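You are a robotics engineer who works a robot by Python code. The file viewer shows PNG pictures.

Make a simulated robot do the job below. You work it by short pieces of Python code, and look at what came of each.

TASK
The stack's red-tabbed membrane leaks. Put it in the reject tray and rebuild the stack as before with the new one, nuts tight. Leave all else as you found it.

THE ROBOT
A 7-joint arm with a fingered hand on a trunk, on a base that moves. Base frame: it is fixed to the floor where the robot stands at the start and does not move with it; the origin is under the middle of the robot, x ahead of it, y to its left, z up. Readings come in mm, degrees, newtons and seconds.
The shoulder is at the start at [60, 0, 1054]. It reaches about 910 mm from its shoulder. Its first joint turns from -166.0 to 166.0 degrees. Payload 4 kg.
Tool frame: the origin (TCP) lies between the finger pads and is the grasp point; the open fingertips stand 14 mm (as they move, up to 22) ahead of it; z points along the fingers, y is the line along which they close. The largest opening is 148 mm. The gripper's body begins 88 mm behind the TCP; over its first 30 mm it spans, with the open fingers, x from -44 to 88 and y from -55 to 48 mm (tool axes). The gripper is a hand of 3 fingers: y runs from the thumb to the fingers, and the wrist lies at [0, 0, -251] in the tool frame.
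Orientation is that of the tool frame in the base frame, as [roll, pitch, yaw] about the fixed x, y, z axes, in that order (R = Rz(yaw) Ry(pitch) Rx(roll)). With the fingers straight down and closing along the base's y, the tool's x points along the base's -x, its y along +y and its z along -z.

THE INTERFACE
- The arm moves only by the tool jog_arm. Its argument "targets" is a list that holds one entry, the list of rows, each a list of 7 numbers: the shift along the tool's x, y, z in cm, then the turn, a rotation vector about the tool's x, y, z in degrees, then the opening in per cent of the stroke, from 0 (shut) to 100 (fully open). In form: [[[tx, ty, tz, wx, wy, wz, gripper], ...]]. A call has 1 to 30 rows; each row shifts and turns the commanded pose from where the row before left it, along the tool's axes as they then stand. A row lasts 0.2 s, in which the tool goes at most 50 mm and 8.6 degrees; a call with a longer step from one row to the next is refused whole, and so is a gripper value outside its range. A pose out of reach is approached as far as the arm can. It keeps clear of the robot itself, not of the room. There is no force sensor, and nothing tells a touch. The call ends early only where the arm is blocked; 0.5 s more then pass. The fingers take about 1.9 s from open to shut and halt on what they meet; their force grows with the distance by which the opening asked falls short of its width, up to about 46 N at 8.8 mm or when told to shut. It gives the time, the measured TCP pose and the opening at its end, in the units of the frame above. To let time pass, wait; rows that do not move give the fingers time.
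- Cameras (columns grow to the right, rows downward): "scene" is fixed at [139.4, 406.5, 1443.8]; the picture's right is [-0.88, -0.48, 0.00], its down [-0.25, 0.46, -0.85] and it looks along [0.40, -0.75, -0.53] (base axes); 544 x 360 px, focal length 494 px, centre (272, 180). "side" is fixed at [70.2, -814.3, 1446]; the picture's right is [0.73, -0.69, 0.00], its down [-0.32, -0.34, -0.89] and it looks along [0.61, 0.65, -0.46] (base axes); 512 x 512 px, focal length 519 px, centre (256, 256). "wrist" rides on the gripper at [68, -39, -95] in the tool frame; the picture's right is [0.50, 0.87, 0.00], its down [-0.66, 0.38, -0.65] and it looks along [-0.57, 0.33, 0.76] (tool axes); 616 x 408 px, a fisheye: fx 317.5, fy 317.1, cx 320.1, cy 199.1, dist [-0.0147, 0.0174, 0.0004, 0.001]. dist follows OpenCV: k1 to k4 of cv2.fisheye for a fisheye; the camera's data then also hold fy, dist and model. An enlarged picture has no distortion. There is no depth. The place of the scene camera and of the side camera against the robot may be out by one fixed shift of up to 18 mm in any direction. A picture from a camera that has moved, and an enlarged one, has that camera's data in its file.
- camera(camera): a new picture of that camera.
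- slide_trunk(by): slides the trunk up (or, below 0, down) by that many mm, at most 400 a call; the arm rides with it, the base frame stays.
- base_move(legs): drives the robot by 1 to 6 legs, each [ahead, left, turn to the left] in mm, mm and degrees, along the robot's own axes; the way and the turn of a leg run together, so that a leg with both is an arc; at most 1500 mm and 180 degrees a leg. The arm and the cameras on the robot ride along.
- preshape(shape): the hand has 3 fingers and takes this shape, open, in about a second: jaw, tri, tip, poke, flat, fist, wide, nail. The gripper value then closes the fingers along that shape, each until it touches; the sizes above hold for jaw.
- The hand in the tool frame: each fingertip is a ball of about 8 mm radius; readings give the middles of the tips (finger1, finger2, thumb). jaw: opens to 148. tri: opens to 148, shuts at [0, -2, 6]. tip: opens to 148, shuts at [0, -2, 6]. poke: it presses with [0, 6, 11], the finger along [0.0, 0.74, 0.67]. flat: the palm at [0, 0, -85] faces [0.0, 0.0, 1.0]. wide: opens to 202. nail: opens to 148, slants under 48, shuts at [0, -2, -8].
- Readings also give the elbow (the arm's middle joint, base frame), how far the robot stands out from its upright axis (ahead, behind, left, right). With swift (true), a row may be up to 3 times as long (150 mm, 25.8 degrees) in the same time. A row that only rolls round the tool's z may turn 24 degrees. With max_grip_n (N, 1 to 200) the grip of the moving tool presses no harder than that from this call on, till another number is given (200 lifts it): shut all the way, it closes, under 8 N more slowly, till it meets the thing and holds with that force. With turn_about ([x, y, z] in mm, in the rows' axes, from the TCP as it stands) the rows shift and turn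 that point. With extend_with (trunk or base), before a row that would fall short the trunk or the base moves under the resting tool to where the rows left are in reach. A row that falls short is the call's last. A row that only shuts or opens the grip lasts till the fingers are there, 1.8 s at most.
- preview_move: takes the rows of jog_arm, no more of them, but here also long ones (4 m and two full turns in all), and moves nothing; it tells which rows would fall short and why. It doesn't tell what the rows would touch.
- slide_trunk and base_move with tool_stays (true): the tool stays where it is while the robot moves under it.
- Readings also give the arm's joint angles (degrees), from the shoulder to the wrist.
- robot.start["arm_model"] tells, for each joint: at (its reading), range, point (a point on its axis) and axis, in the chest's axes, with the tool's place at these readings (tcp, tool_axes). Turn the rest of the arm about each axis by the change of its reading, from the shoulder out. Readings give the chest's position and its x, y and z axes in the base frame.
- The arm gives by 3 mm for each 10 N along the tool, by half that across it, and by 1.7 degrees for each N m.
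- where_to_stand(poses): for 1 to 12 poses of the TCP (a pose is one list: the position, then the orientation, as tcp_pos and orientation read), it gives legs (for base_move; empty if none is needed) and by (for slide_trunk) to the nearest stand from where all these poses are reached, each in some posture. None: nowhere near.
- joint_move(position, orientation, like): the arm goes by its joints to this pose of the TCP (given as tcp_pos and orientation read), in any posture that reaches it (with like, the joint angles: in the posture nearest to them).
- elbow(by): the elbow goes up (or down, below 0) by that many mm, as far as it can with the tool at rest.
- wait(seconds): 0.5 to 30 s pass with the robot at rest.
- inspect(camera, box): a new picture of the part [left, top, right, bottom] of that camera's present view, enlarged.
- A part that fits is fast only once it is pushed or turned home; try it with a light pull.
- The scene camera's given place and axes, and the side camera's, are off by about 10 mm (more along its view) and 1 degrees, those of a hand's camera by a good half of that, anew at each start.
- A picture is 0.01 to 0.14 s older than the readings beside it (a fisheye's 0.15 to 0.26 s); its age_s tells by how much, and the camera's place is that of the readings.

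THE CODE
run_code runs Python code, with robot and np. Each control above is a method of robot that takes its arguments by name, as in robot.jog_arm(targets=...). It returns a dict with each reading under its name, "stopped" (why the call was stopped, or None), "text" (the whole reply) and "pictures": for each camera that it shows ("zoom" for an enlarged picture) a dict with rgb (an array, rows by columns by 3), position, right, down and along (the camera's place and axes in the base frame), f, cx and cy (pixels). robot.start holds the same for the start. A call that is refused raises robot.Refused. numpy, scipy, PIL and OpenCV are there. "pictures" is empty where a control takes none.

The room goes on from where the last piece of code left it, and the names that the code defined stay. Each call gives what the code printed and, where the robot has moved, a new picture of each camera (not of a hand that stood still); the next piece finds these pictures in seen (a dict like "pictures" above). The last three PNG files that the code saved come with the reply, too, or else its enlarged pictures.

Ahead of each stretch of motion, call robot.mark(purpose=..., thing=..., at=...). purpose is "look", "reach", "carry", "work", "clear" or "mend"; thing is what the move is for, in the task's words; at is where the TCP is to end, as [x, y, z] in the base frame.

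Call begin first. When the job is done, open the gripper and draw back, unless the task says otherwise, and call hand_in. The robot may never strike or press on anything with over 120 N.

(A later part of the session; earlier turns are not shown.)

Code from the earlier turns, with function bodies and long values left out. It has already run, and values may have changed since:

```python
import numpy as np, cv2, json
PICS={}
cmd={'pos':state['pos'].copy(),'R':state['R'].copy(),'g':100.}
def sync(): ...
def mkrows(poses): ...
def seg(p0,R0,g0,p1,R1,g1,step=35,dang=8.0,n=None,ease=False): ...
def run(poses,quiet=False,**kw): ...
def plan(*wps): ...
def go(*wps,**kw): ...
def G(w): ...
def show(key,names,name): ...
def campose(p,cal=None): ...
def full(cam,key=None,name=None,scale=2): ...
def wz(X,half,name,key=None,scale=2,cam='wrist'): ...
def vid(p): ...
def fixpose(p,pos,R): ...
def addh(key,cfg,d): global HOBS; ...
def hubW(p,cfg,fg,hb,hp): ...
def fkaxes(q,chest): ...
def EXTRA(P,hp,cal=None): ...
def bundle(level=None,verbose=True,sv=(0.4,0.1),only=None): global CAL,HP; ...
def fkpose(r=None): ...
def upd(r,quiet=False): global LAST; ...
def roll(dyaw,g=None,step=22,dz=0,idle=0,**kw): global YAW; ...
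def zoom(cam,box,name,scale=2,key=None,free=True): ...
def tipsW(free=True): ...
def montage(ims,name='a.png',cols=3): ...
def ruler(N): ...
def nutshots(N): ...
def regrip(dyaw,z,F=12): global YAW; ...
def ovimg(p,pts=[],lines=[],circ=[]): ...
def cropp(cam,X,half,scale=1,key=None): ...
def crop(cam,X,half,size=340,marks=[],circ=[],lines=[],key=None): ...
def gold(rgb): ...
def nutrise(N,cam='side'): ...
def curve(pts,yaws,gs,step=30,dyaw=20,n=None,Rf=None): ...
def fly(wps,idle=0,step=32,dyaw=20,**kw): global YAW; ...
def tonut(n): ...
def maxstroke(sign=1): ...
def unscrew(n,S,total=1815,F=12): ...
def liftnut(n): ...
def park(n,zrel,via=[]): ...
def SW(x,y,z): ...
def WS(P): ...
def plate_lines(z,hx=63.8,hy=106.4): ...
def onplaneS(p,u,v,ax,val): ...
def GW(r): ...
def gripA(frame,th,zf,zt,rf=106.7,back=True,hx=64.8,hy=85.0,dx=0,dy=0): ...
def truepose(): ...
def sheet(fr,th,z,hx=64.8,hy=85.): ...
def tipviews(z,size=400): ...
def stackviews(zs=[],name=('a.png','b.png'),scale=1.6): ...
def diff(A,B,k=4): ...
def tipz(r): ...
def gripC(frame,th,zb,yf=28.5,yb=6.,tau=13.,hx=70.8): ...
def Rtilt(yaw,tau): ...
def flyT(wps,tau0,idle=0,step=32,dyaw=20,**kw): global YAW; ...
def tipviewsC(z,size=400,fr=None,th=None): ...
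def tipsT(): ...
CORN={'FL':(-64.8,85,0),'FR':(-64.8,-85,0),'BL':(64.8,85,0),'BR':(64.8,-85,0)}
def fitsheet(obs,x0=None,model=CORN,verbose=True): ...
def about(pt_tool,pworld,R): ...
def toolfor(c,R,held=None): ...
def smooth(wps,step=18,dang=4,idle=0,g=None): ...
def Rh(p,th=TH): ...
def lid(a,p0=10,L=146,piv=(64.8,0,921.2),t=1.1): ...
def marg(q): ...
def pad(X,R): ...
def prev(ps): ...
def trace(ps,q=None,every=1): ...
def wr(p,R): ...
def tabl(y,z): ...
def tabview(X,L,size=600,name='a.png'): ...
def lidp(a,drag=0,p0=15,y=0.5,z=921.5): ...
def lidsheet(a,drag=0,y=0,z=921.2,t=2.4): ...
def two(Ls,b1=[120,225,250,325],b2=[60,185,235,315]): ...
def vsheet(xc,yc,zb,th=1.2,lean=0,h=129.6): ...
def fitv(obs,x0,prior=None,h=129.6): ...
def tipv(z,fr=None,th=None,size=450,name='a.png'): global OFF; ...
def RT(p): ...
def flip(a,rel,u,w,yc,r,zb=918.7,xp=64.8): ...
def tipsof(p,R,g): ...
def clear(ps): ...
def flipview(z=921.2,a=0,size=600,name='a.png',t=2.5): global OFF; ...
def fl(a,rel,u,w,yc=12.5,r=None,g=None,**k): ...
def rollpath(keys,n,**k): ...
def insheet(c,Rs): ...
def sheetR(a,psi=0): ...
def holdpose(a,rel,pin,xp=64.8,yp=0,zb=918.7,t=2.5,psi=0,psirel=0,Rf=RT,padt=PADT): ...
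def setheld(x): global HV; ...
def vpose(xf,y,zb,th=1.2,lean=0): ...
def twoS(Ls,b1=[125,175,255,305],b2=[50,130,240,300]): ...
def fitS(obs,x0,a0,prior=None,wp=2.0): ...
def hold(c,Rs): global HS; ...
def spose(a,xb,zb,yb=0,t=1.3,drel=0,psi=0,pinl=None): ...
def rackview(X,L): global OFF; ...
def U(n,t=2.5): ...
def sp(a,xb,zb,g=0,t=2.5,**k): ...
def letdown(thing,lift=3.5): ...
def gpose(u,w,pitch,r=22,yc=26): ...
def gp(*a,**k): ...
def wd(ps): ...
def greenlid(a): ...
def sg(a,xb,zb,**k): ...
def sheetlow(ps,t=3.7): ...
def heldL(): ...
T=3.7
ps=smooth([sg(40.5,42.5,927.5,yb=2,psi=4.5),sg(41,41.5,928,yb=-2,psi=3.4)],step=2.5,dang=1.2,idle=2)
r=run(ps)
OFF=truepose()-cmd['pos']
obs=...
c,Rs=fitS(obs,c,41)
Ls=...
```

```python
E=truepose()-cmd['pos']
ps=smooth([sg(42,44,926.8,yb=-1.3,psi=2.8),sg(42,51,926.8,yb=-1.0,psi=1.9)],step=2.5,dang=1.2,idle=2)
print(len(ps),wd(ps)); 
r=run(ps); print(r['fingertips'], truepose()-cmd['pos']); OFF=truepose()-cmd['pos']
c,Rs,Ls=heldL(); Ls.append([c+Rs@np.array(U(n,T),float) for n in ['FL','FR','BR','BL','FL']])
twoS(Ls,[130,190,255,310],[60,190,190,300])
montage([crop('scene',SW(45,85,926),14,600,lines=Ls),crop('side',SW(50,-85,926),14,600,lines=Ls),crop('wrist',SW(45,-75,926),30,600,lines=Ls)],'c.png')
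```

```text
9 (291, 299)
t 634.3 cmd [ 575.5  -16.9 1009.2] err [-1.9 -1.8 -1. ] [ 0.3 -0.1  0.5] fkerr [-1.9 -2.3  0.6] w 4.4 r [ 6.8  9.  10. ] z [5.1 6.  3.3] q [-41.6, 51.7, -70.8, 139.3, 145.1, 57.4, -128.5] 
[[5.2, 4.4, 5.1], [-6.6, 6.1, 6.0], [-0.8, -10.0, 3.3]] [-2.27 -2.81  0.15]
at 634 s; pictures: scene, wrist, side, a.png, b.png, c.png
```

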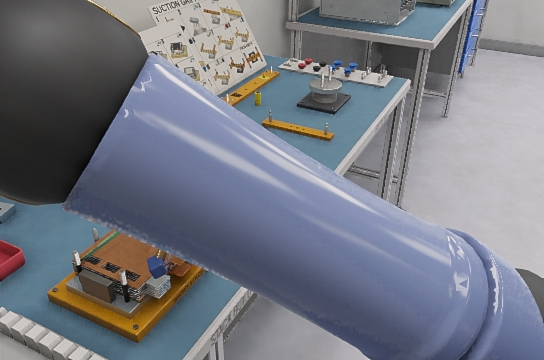

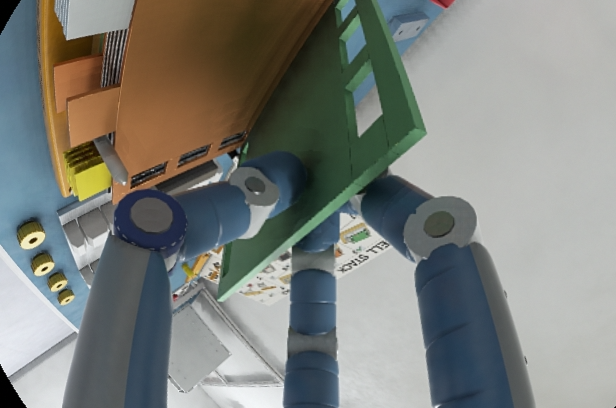

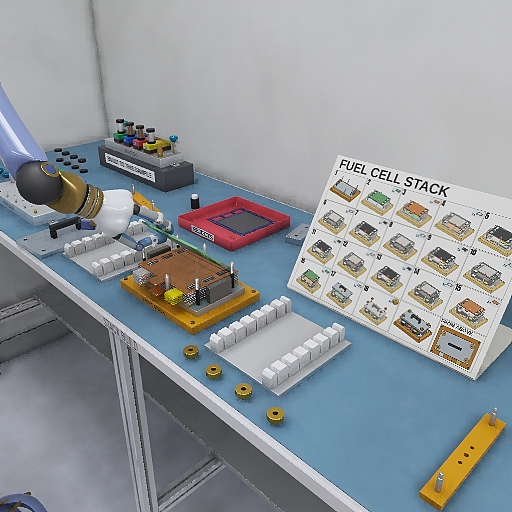

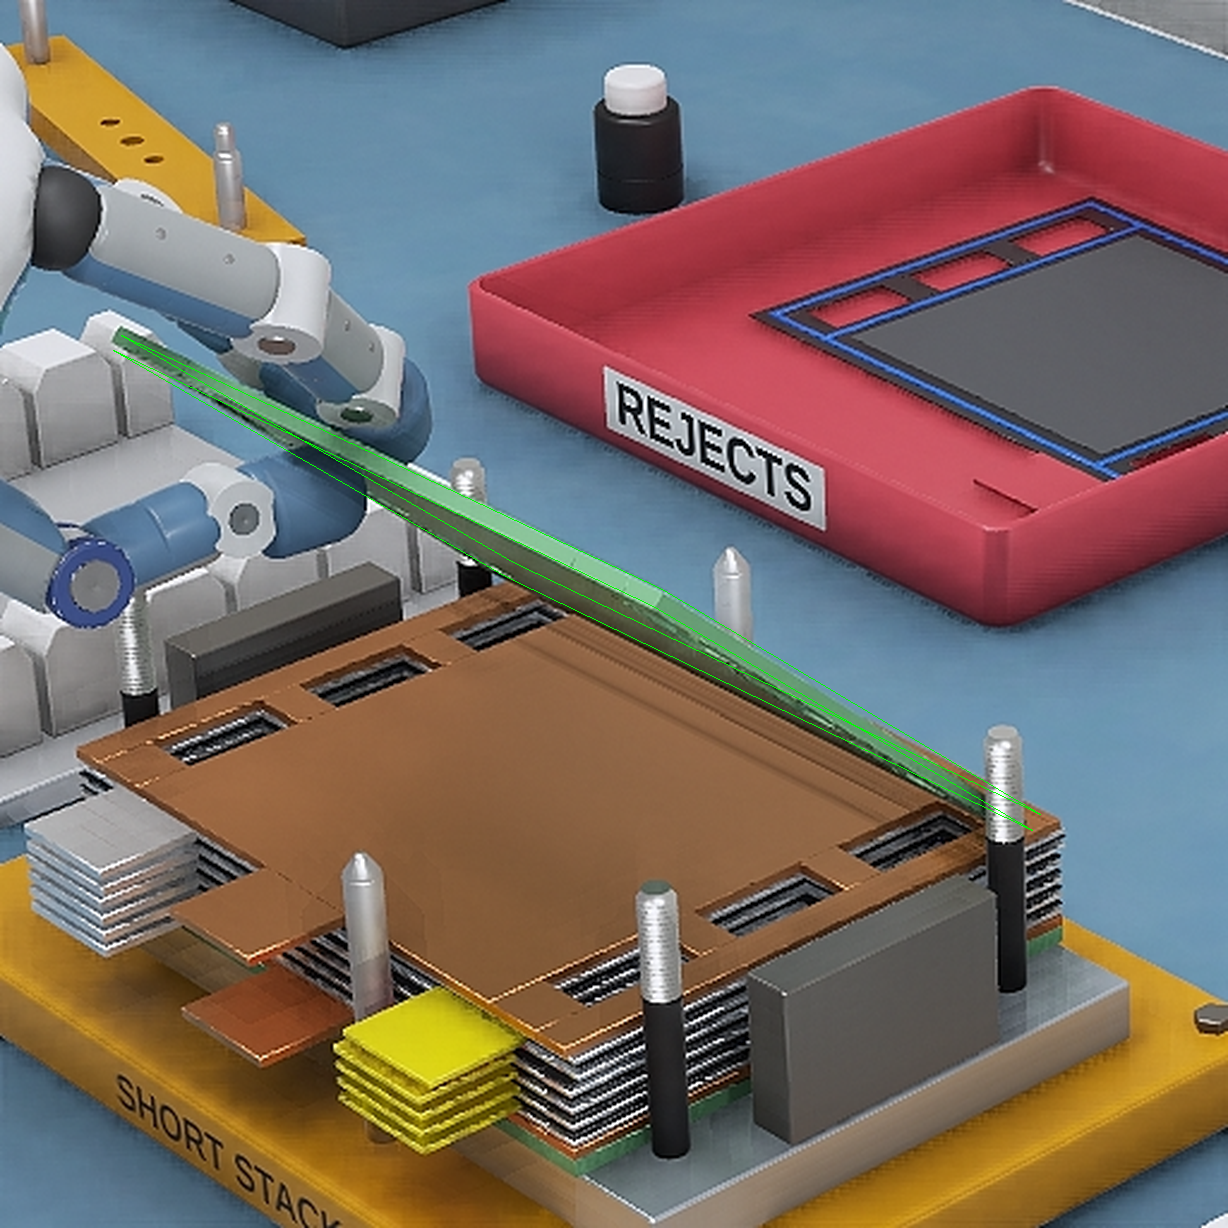

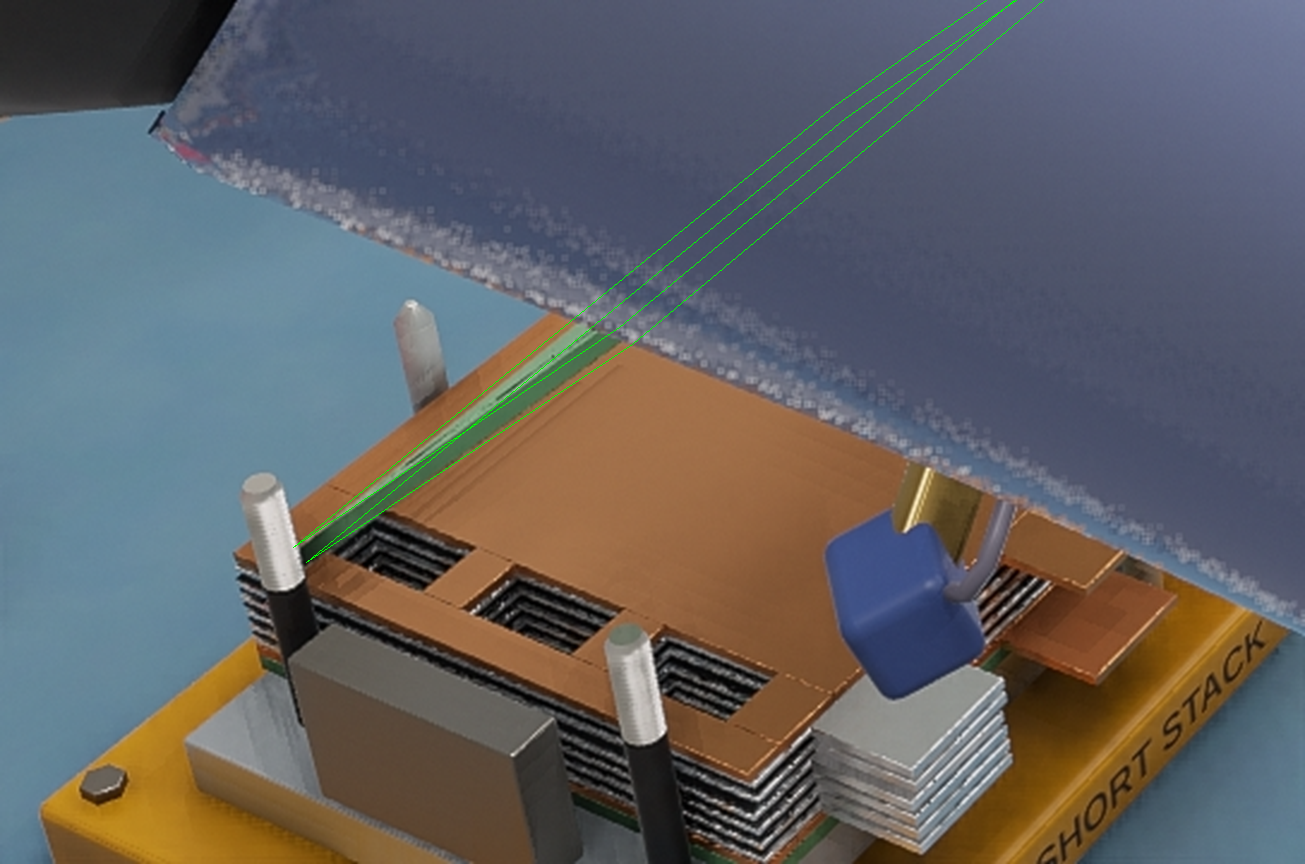

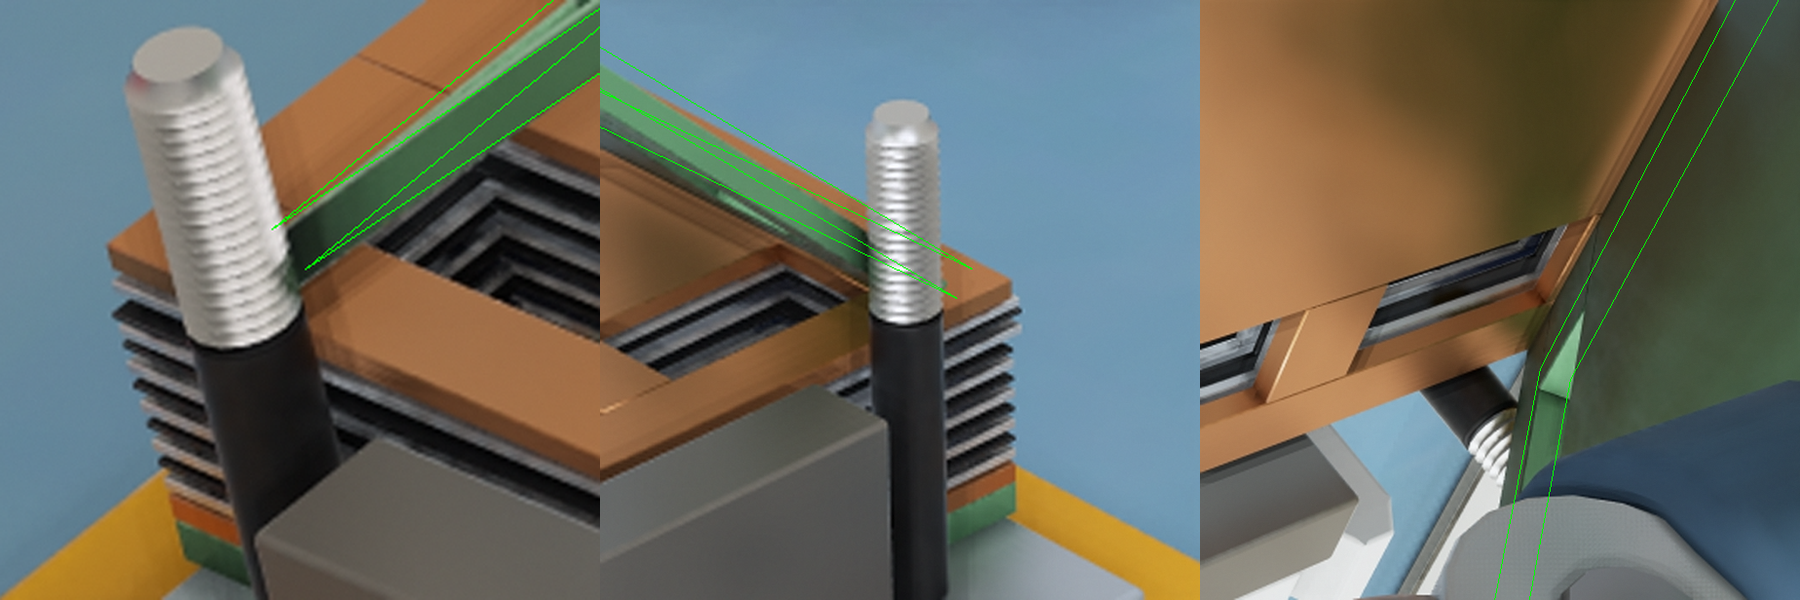

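```python
E=np.array([-2.0,-1.9,0.2])
ps=smooth([sg(42,56,926.5,yb=-0.3,psi=0.8),sg(42,60.5,925,yb=0,psi=0),sg(42,61,923.6,yb=0,psi=0)],step=2.5,dang=1.2,idle=2)
robot.mark(purpose='carry',thing='green insulator',at=list(ps[-1][0]))
r=run(ps); print(r['fingertips'], truepose()-cmd['pos']); OFF=truepose()-cmd['pos']
c,Rs,Ls=heldL(); Ls.append([c+Rs@np.array(U(n,T),float) for n in ['FL','FR','BR','BL','FL']])
twoS(Ls,[130,190,255,310],[60,190,190,300])
p=zoom('wrist',[170,0,470,340],None,key='w',scale=1.6); ovimg(p,lines=Ls).save('c.png')
```

```text
t 636.6 cmd [ 586.7  -11.8 1006.4] err [ 0.2  0.  -0.2] [0.2 0.1 0.3] fkerr [-1.  -0.3  0.1] w 4.3 r [ 6.8  6.7 10. ] z [5.1 6.3 3.3] q [-43.9, 52.6, -69.9, 137.5, 147.7, 52.8, -126.2] 
[[5.2, 4.4, 5.1], [-5.1, 4.4, 6.3], [-0.8, -10.0, 3.3]] [-0.77 -0.19  0.12]
at 637 s; pictures: scene, wrist, side, a.png, b.png, c.png
```

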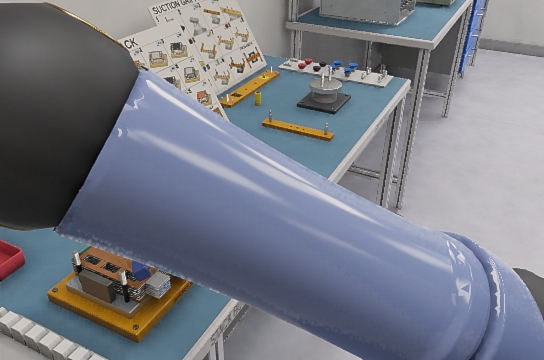

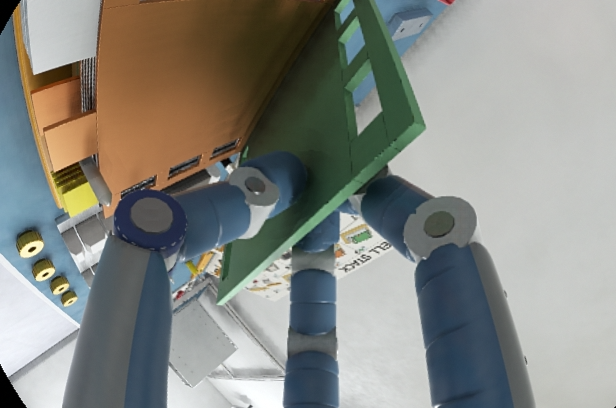

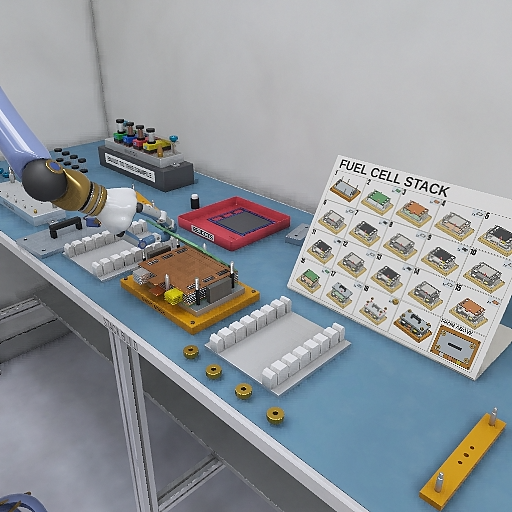

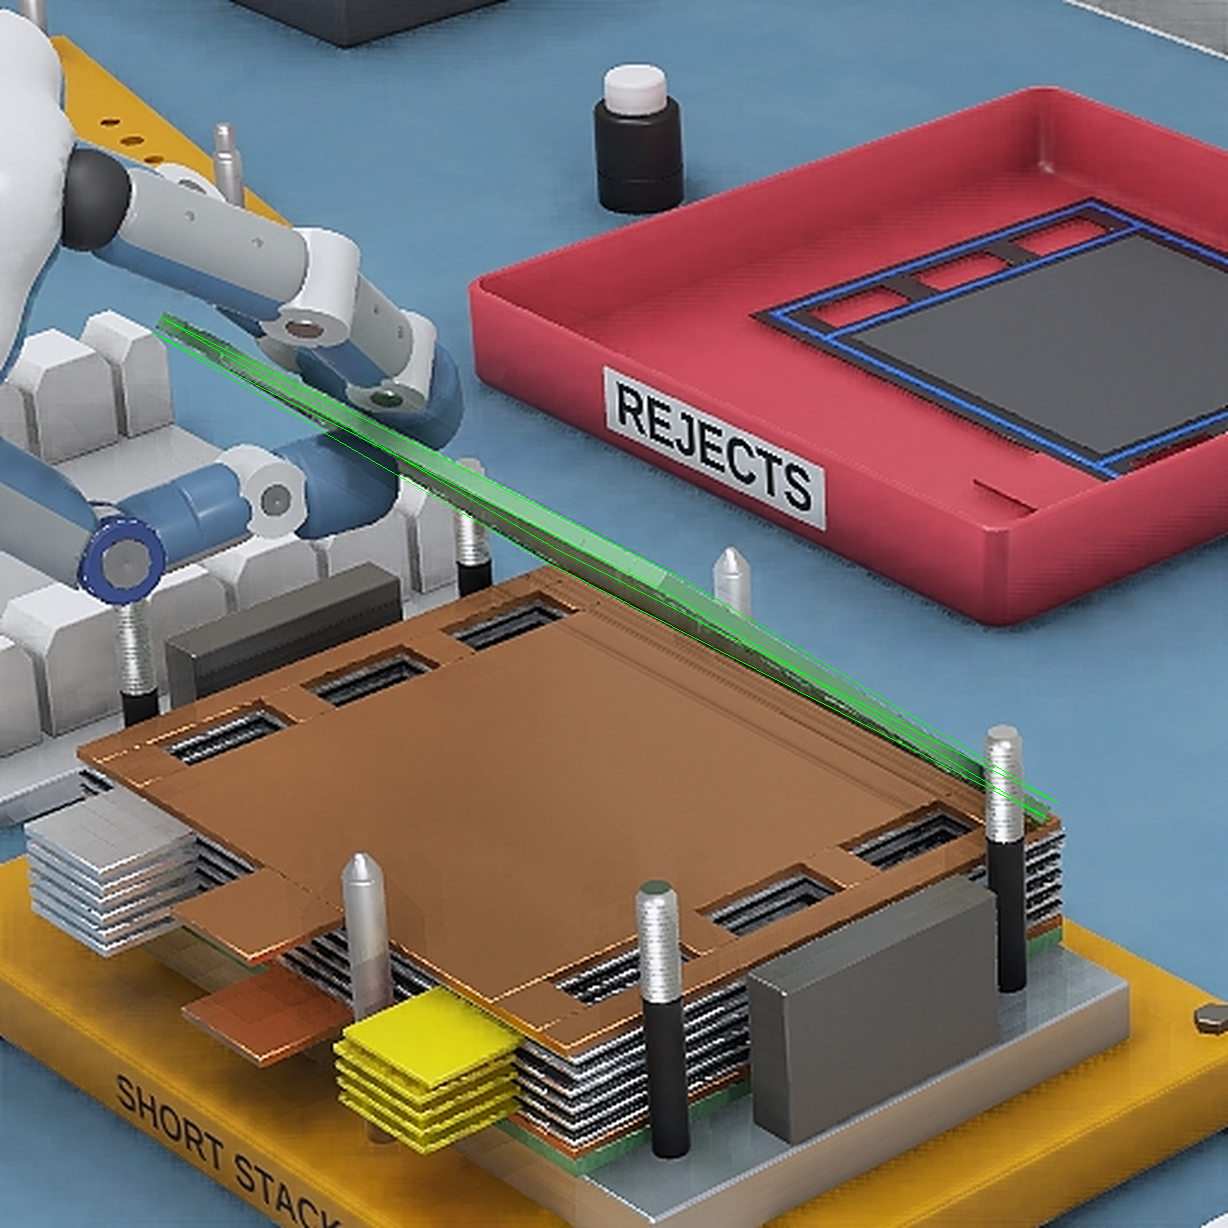

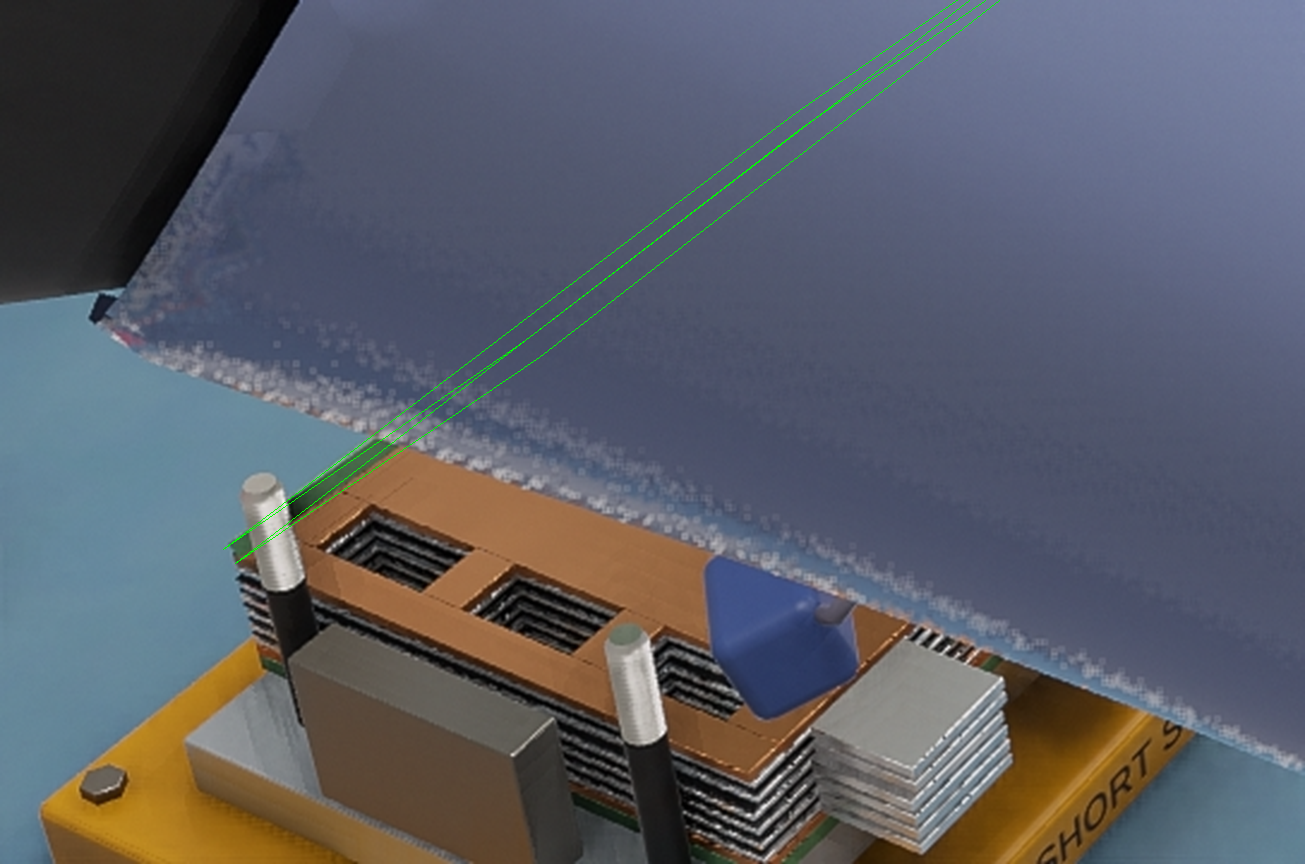

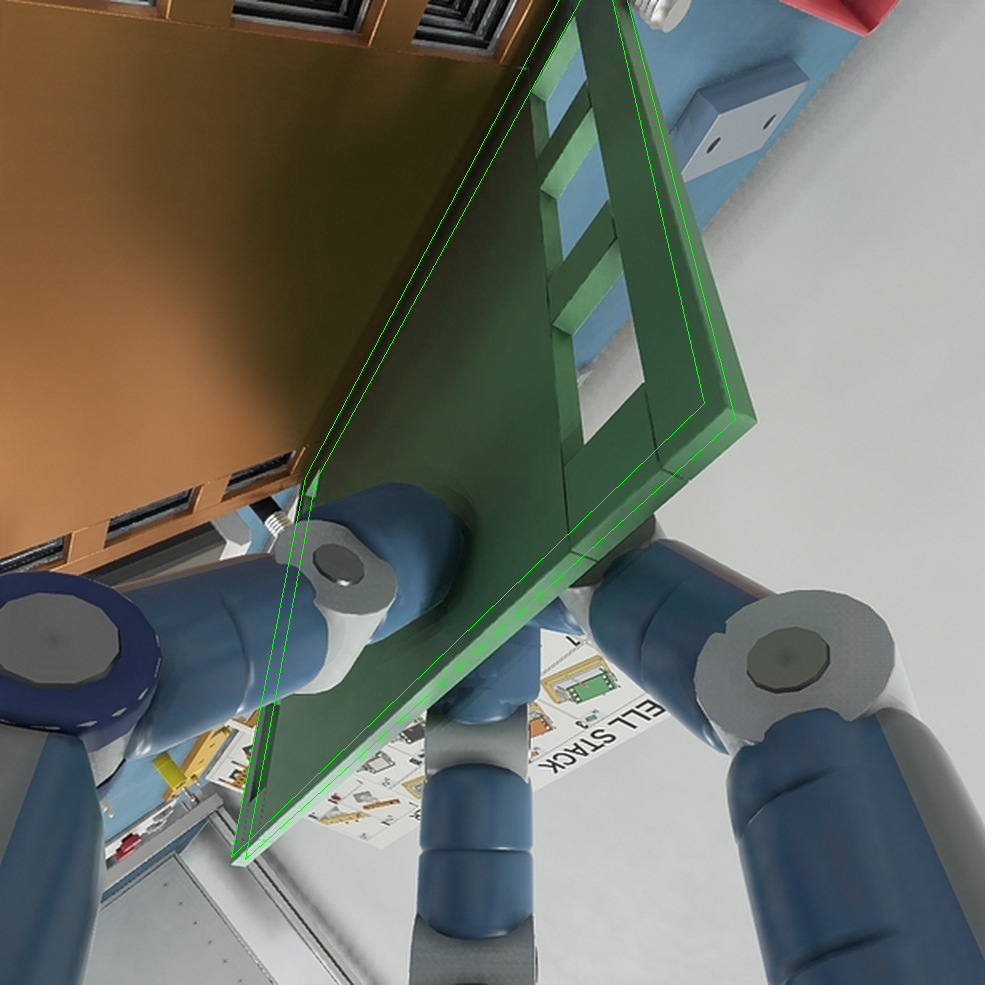

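```python
c,Rs=fitS([('t','FL',162,311),('t',U('FL',T),152,326),('t','FR',668,573),('t',U('FR',T),659,589),('t','BR',1049,808),('t',U('BR',T),1040,824),('t2','BL',229,543),('t2',U('BL',T),238,558)],c,42); hold(c,Rs)
th=tipsT()[2]; print('thumb in sheet',np.round(Rs.T@(th-c)+[64.8,0,3.7],1))
E=truepose()-cmd['pos']
xb=WS(c+Rs@np.array([64.8,0,-3.7]))[0]; a_=np.degrees(np.arcsin(-Rs[2,0])); print(xb,a_)
p1=cmd['pos']+cmd['R'][:,1]*4
P2=fl(a_,-1,10.5,-7.8,yc=27.5,r=15,zb=923.6,xp=xb)
ps=[(cmd['pos']+cmd['R'][:,1]*2,cmd['R'],GW(15)),(p1,cmd['R'],GW(15)),(p1,cmd['R'],GW(15))]+seg(p1,cmd['R'],GW(15),P2[0]-E,P2[1],GW(15),n=7,ease=True)
ps+=[ps[-1]]*2
print(wd(ps),prev(ps))
for p,R,g in ps: print(np.round(p,1),np.round(Rs.T@(tipsof(p+E,R,g)[2]-c)+[64.8,0,3.7],1))
```

```text
roll,pitch,yaw [ 0.38 42.48 -0.36] rms 1.4
{'FL': [-31.6, 86.6, 1014.8], 'FR': [-33.4, -83.4, 1014.0], 'BL': [64.0, 86.0, 927.3], 'BR': [62.1, -84.0, 926.5]}
pinch in sheet [-46.2  29.9  -1.5] rel [ -0.9  -7.5 -12.5] E [-0.8 -0.2  0.1]
thumb in sheet [17.1 29.4 -5. ]
60.57516312535569 42.47751507791611
(309, 338) every row is in reach
fingertips at the last pose, as now bent (base frame): [[588.0, -13.0, 1013.0], [589.0, -23.0, 1013.0], [577.0, -18.0, 1003.0]]
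[ 587.9  -11.8 1008. ] [20.6 29.4 -7.6]
[ 589.   -11.7 1009.7] [20.4 29.5 -5.6]
[ 589.   -11.7 1009.7] [20.4 29.5 -5.6]
[ 588.6  -12.  1009.9] [19.8 29.5 -5.8]
[ 587.6  -12.8 1010.4] [18.5 28.9 -6.3]
[ 586.2  -13.8 1011.1] [16.8 28.1 -6.8]
[ 584.7  -15.  1011.9] [14.9 27.3 -7.3]
[ 583.4  -16.  1012.6] [13.2 26.4 -7.9]
[ 582.3  -16.8 1013.2] [11.8 25.9 -8.3]
[ 581.9  -17.1 1013.4] [11.2 25.8 -8.5]
[ 581.9  -17.1 1013.4] [11.2 25.8 -8.5]
[ 581.9  -17.1 1013.4] [11.2 25.8 -8.5]
at 637 s; pictures: scene, wrist, side
```

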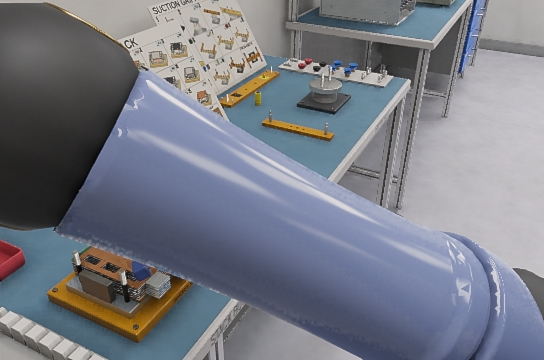

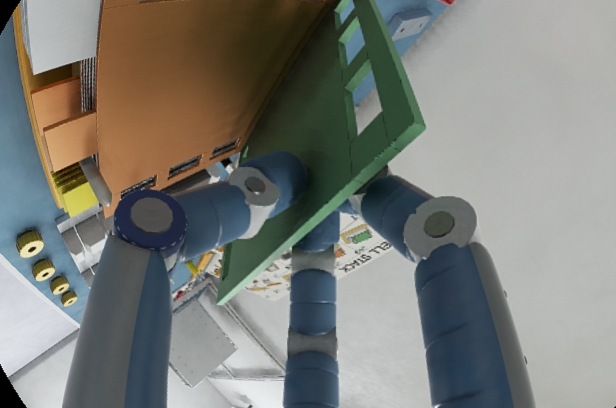

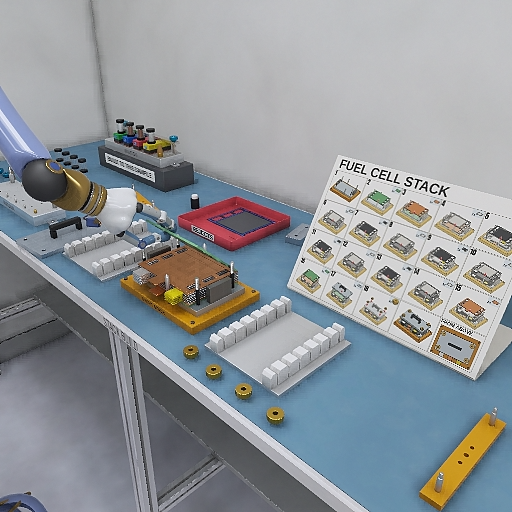

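```python
p1=cmd['pos']+cmd['R'][:,1]*2.2
P2=fl(a_,-1,10.0,-7.3,yc=28,r=15,zb=923.6,xp=xb)
ps=[(p1,cmd['R'],GW(15)),(p1,cmd['R'],GW(15))]+seg(p1,cmd['R'],GW(15),P2[0]-E,P2[1],GW(15),n=7,ease=True)
ps+=[ps[-1]]*2
robot.mark(purpose='mend',thing='green insulator',at=list(ps[-1][0]))
r=run(ps); print(r['fingertips'], truepose()-cmd['pos']); OFF=truepose()-cmd['pos']
Ls=[lidsheet(a_,64.8-xb,z=923.6,t=3.7),lidsheet(a_,64.8-xb,z=923.6,t=0)]
twoS(Ls,[130,190,255,310],[60,190,190,300])
p=zoom('wrist',[170,0,470,340],None,key='w',scale=1.6); ovimg(p,lines=Ls).save('c.png')
```

```text
t 639.0 cmd [ 581.9  -16.6 1014.1] err [-1.6 -1.6 -0.6] [ 0.1 -0.1 -0.1] fkerr [-1.6 -1.6  1.4] w 13.7 r [14.7 15.2 15.1] z [6.  6.2 6.5] q [-32.4, 44.3, -69.3, 131.6, 121.4, 57.7, -118.8] 
[[13.2, 6.5, 6.0], [-13.6, 6.7, 6.2], [-0.6, -15.1, 6.5]] [-1.85 -1.98  0.33]
at 639 s; pictures: scene, wrist, side, a.png, b.png, c.png
```

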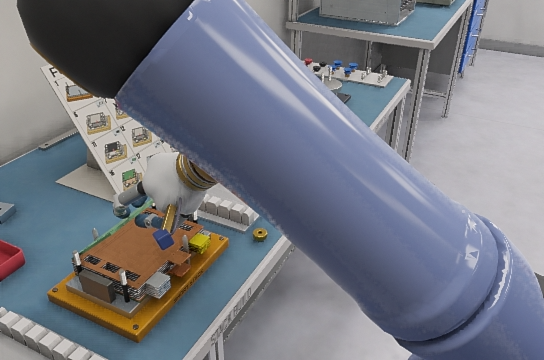

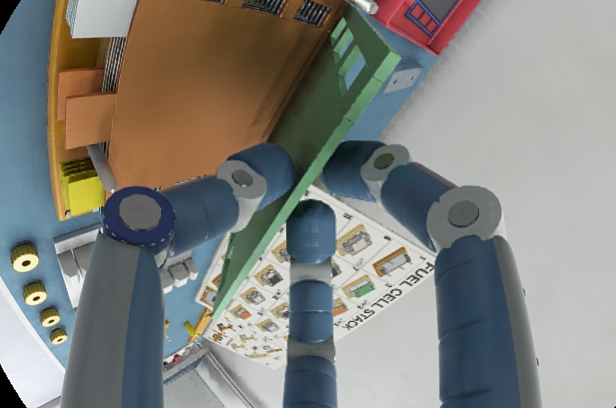

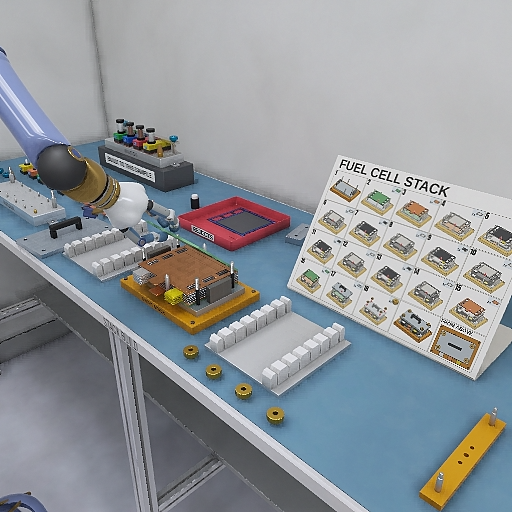

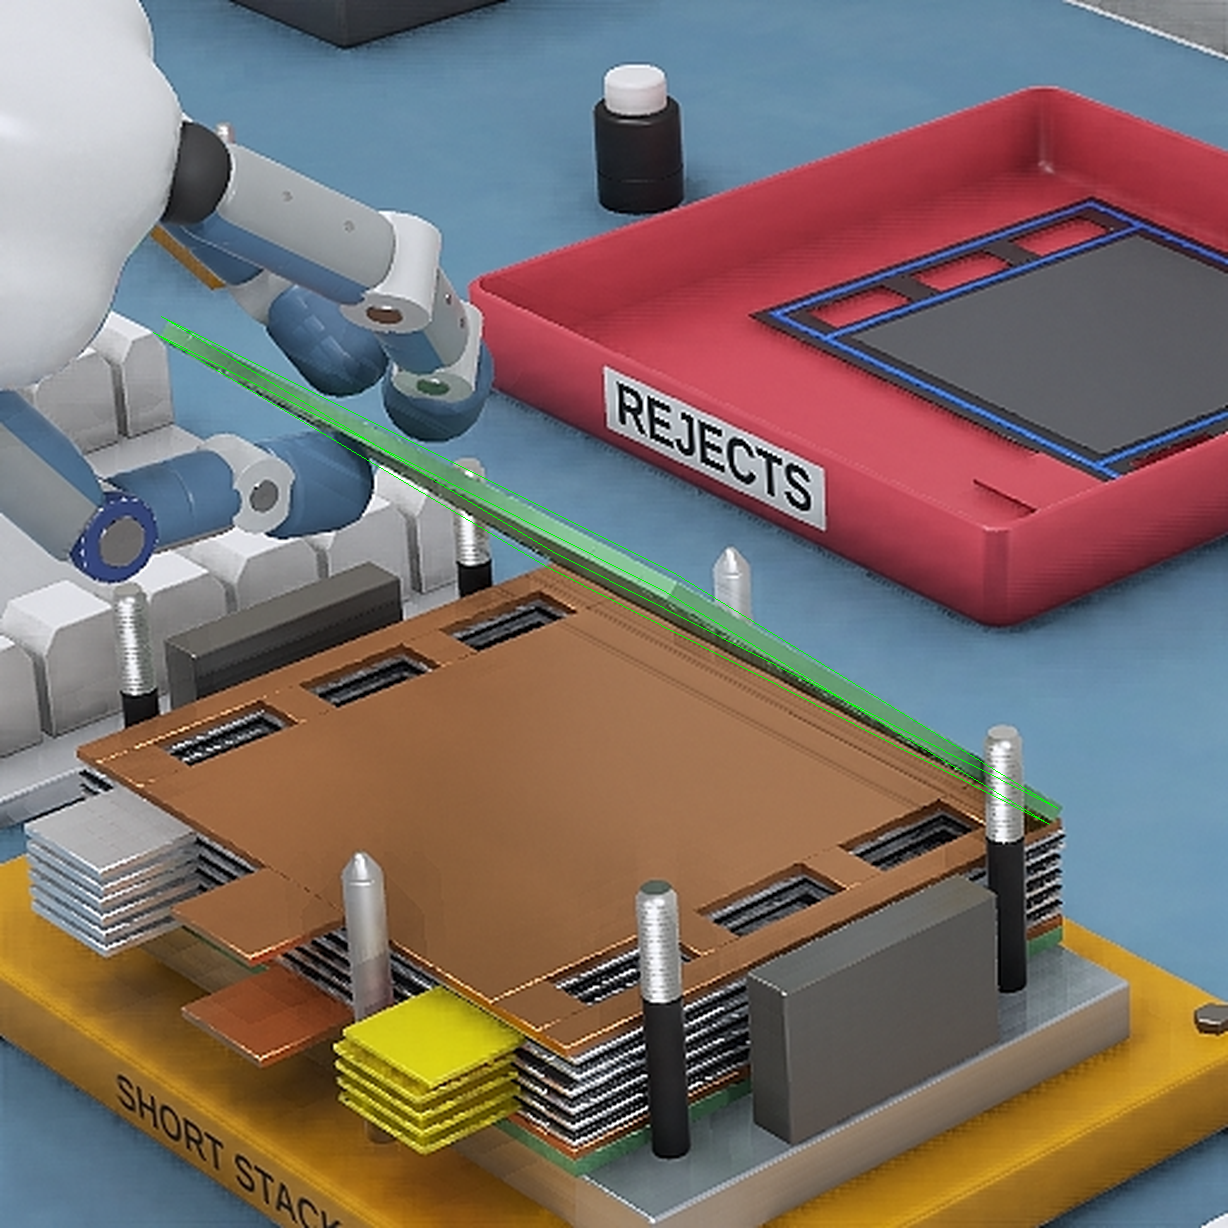

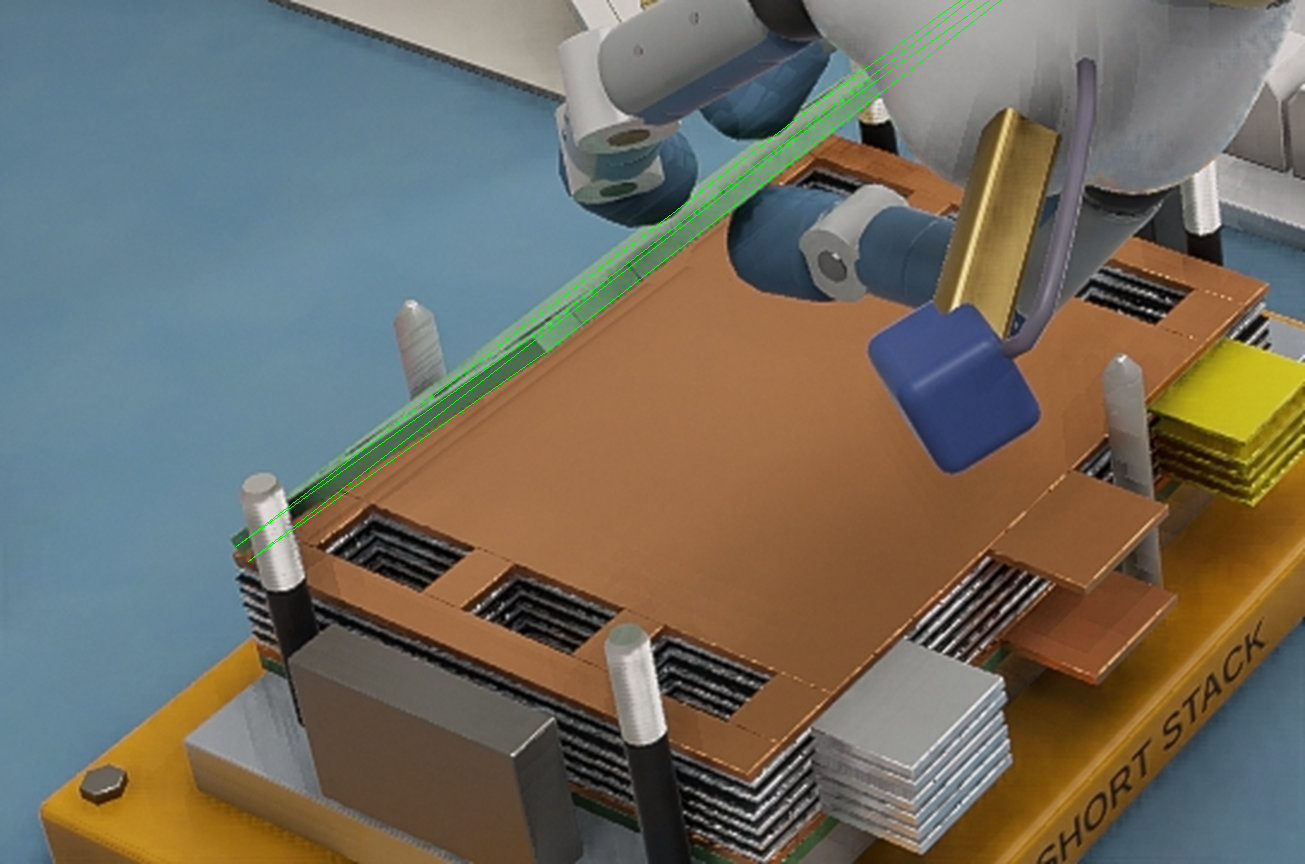

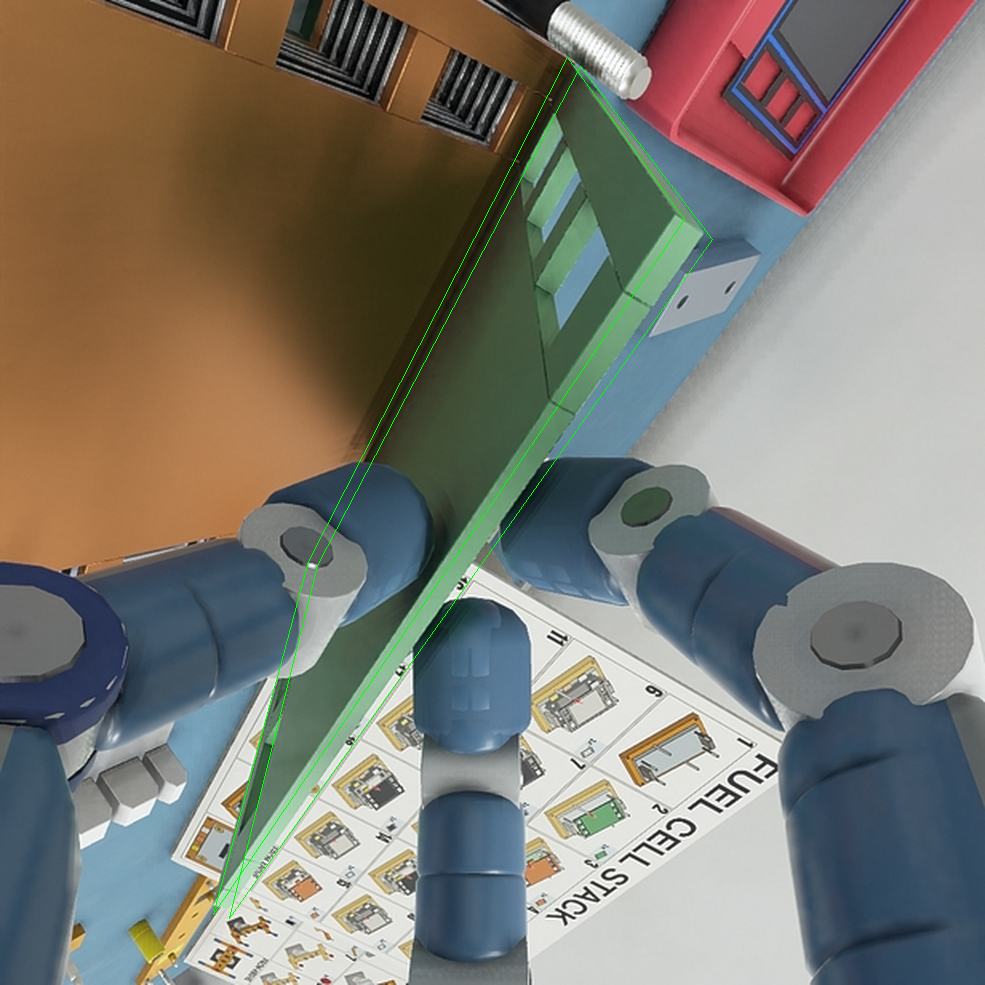

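```python
r=run([(cmd['pos'],cmd['R'],0)]*2,max_grip_n=13); print(r['fingertips'], truepose()-cmd['pos']); OFF=truepose()-cmd['pos']
Ls=[lidsheet(44,2.8,z=923.6,t=3.7),lidsheet(44,2.8,z=923.6,t=0)]
twoS(Ls,[130,190,255,310],[60,190,190,300])
p=zoom('wrist',[170,0,470,340],None,key='w',scale=1.6); ovimg(p,lines=Ls).save('c.png')
```

```text
t 640.3 cmd [ 581.9  -16.6 1014.1] err [-1.4 -1.6 -0.9] [ 0.1 -0.1 -0.1] fkerr [-1.6 -1.1  0.4] w 5.2 r [ 5.9  6.4 13.2] z [5.6 5.  5.3] q [-32.4, 44.4, -69.2, 131.6, 121.4, 57.7, -118.8] 
[[5.2, 2.7, 5.6], [-6.1, 2.0, 5.0], [-0.1, -13.2, 5.3]] [-1.72 -1.8  -0.19]
at 640 s; pictures: scene, wrist, side, a.png, b.png, c.png
```

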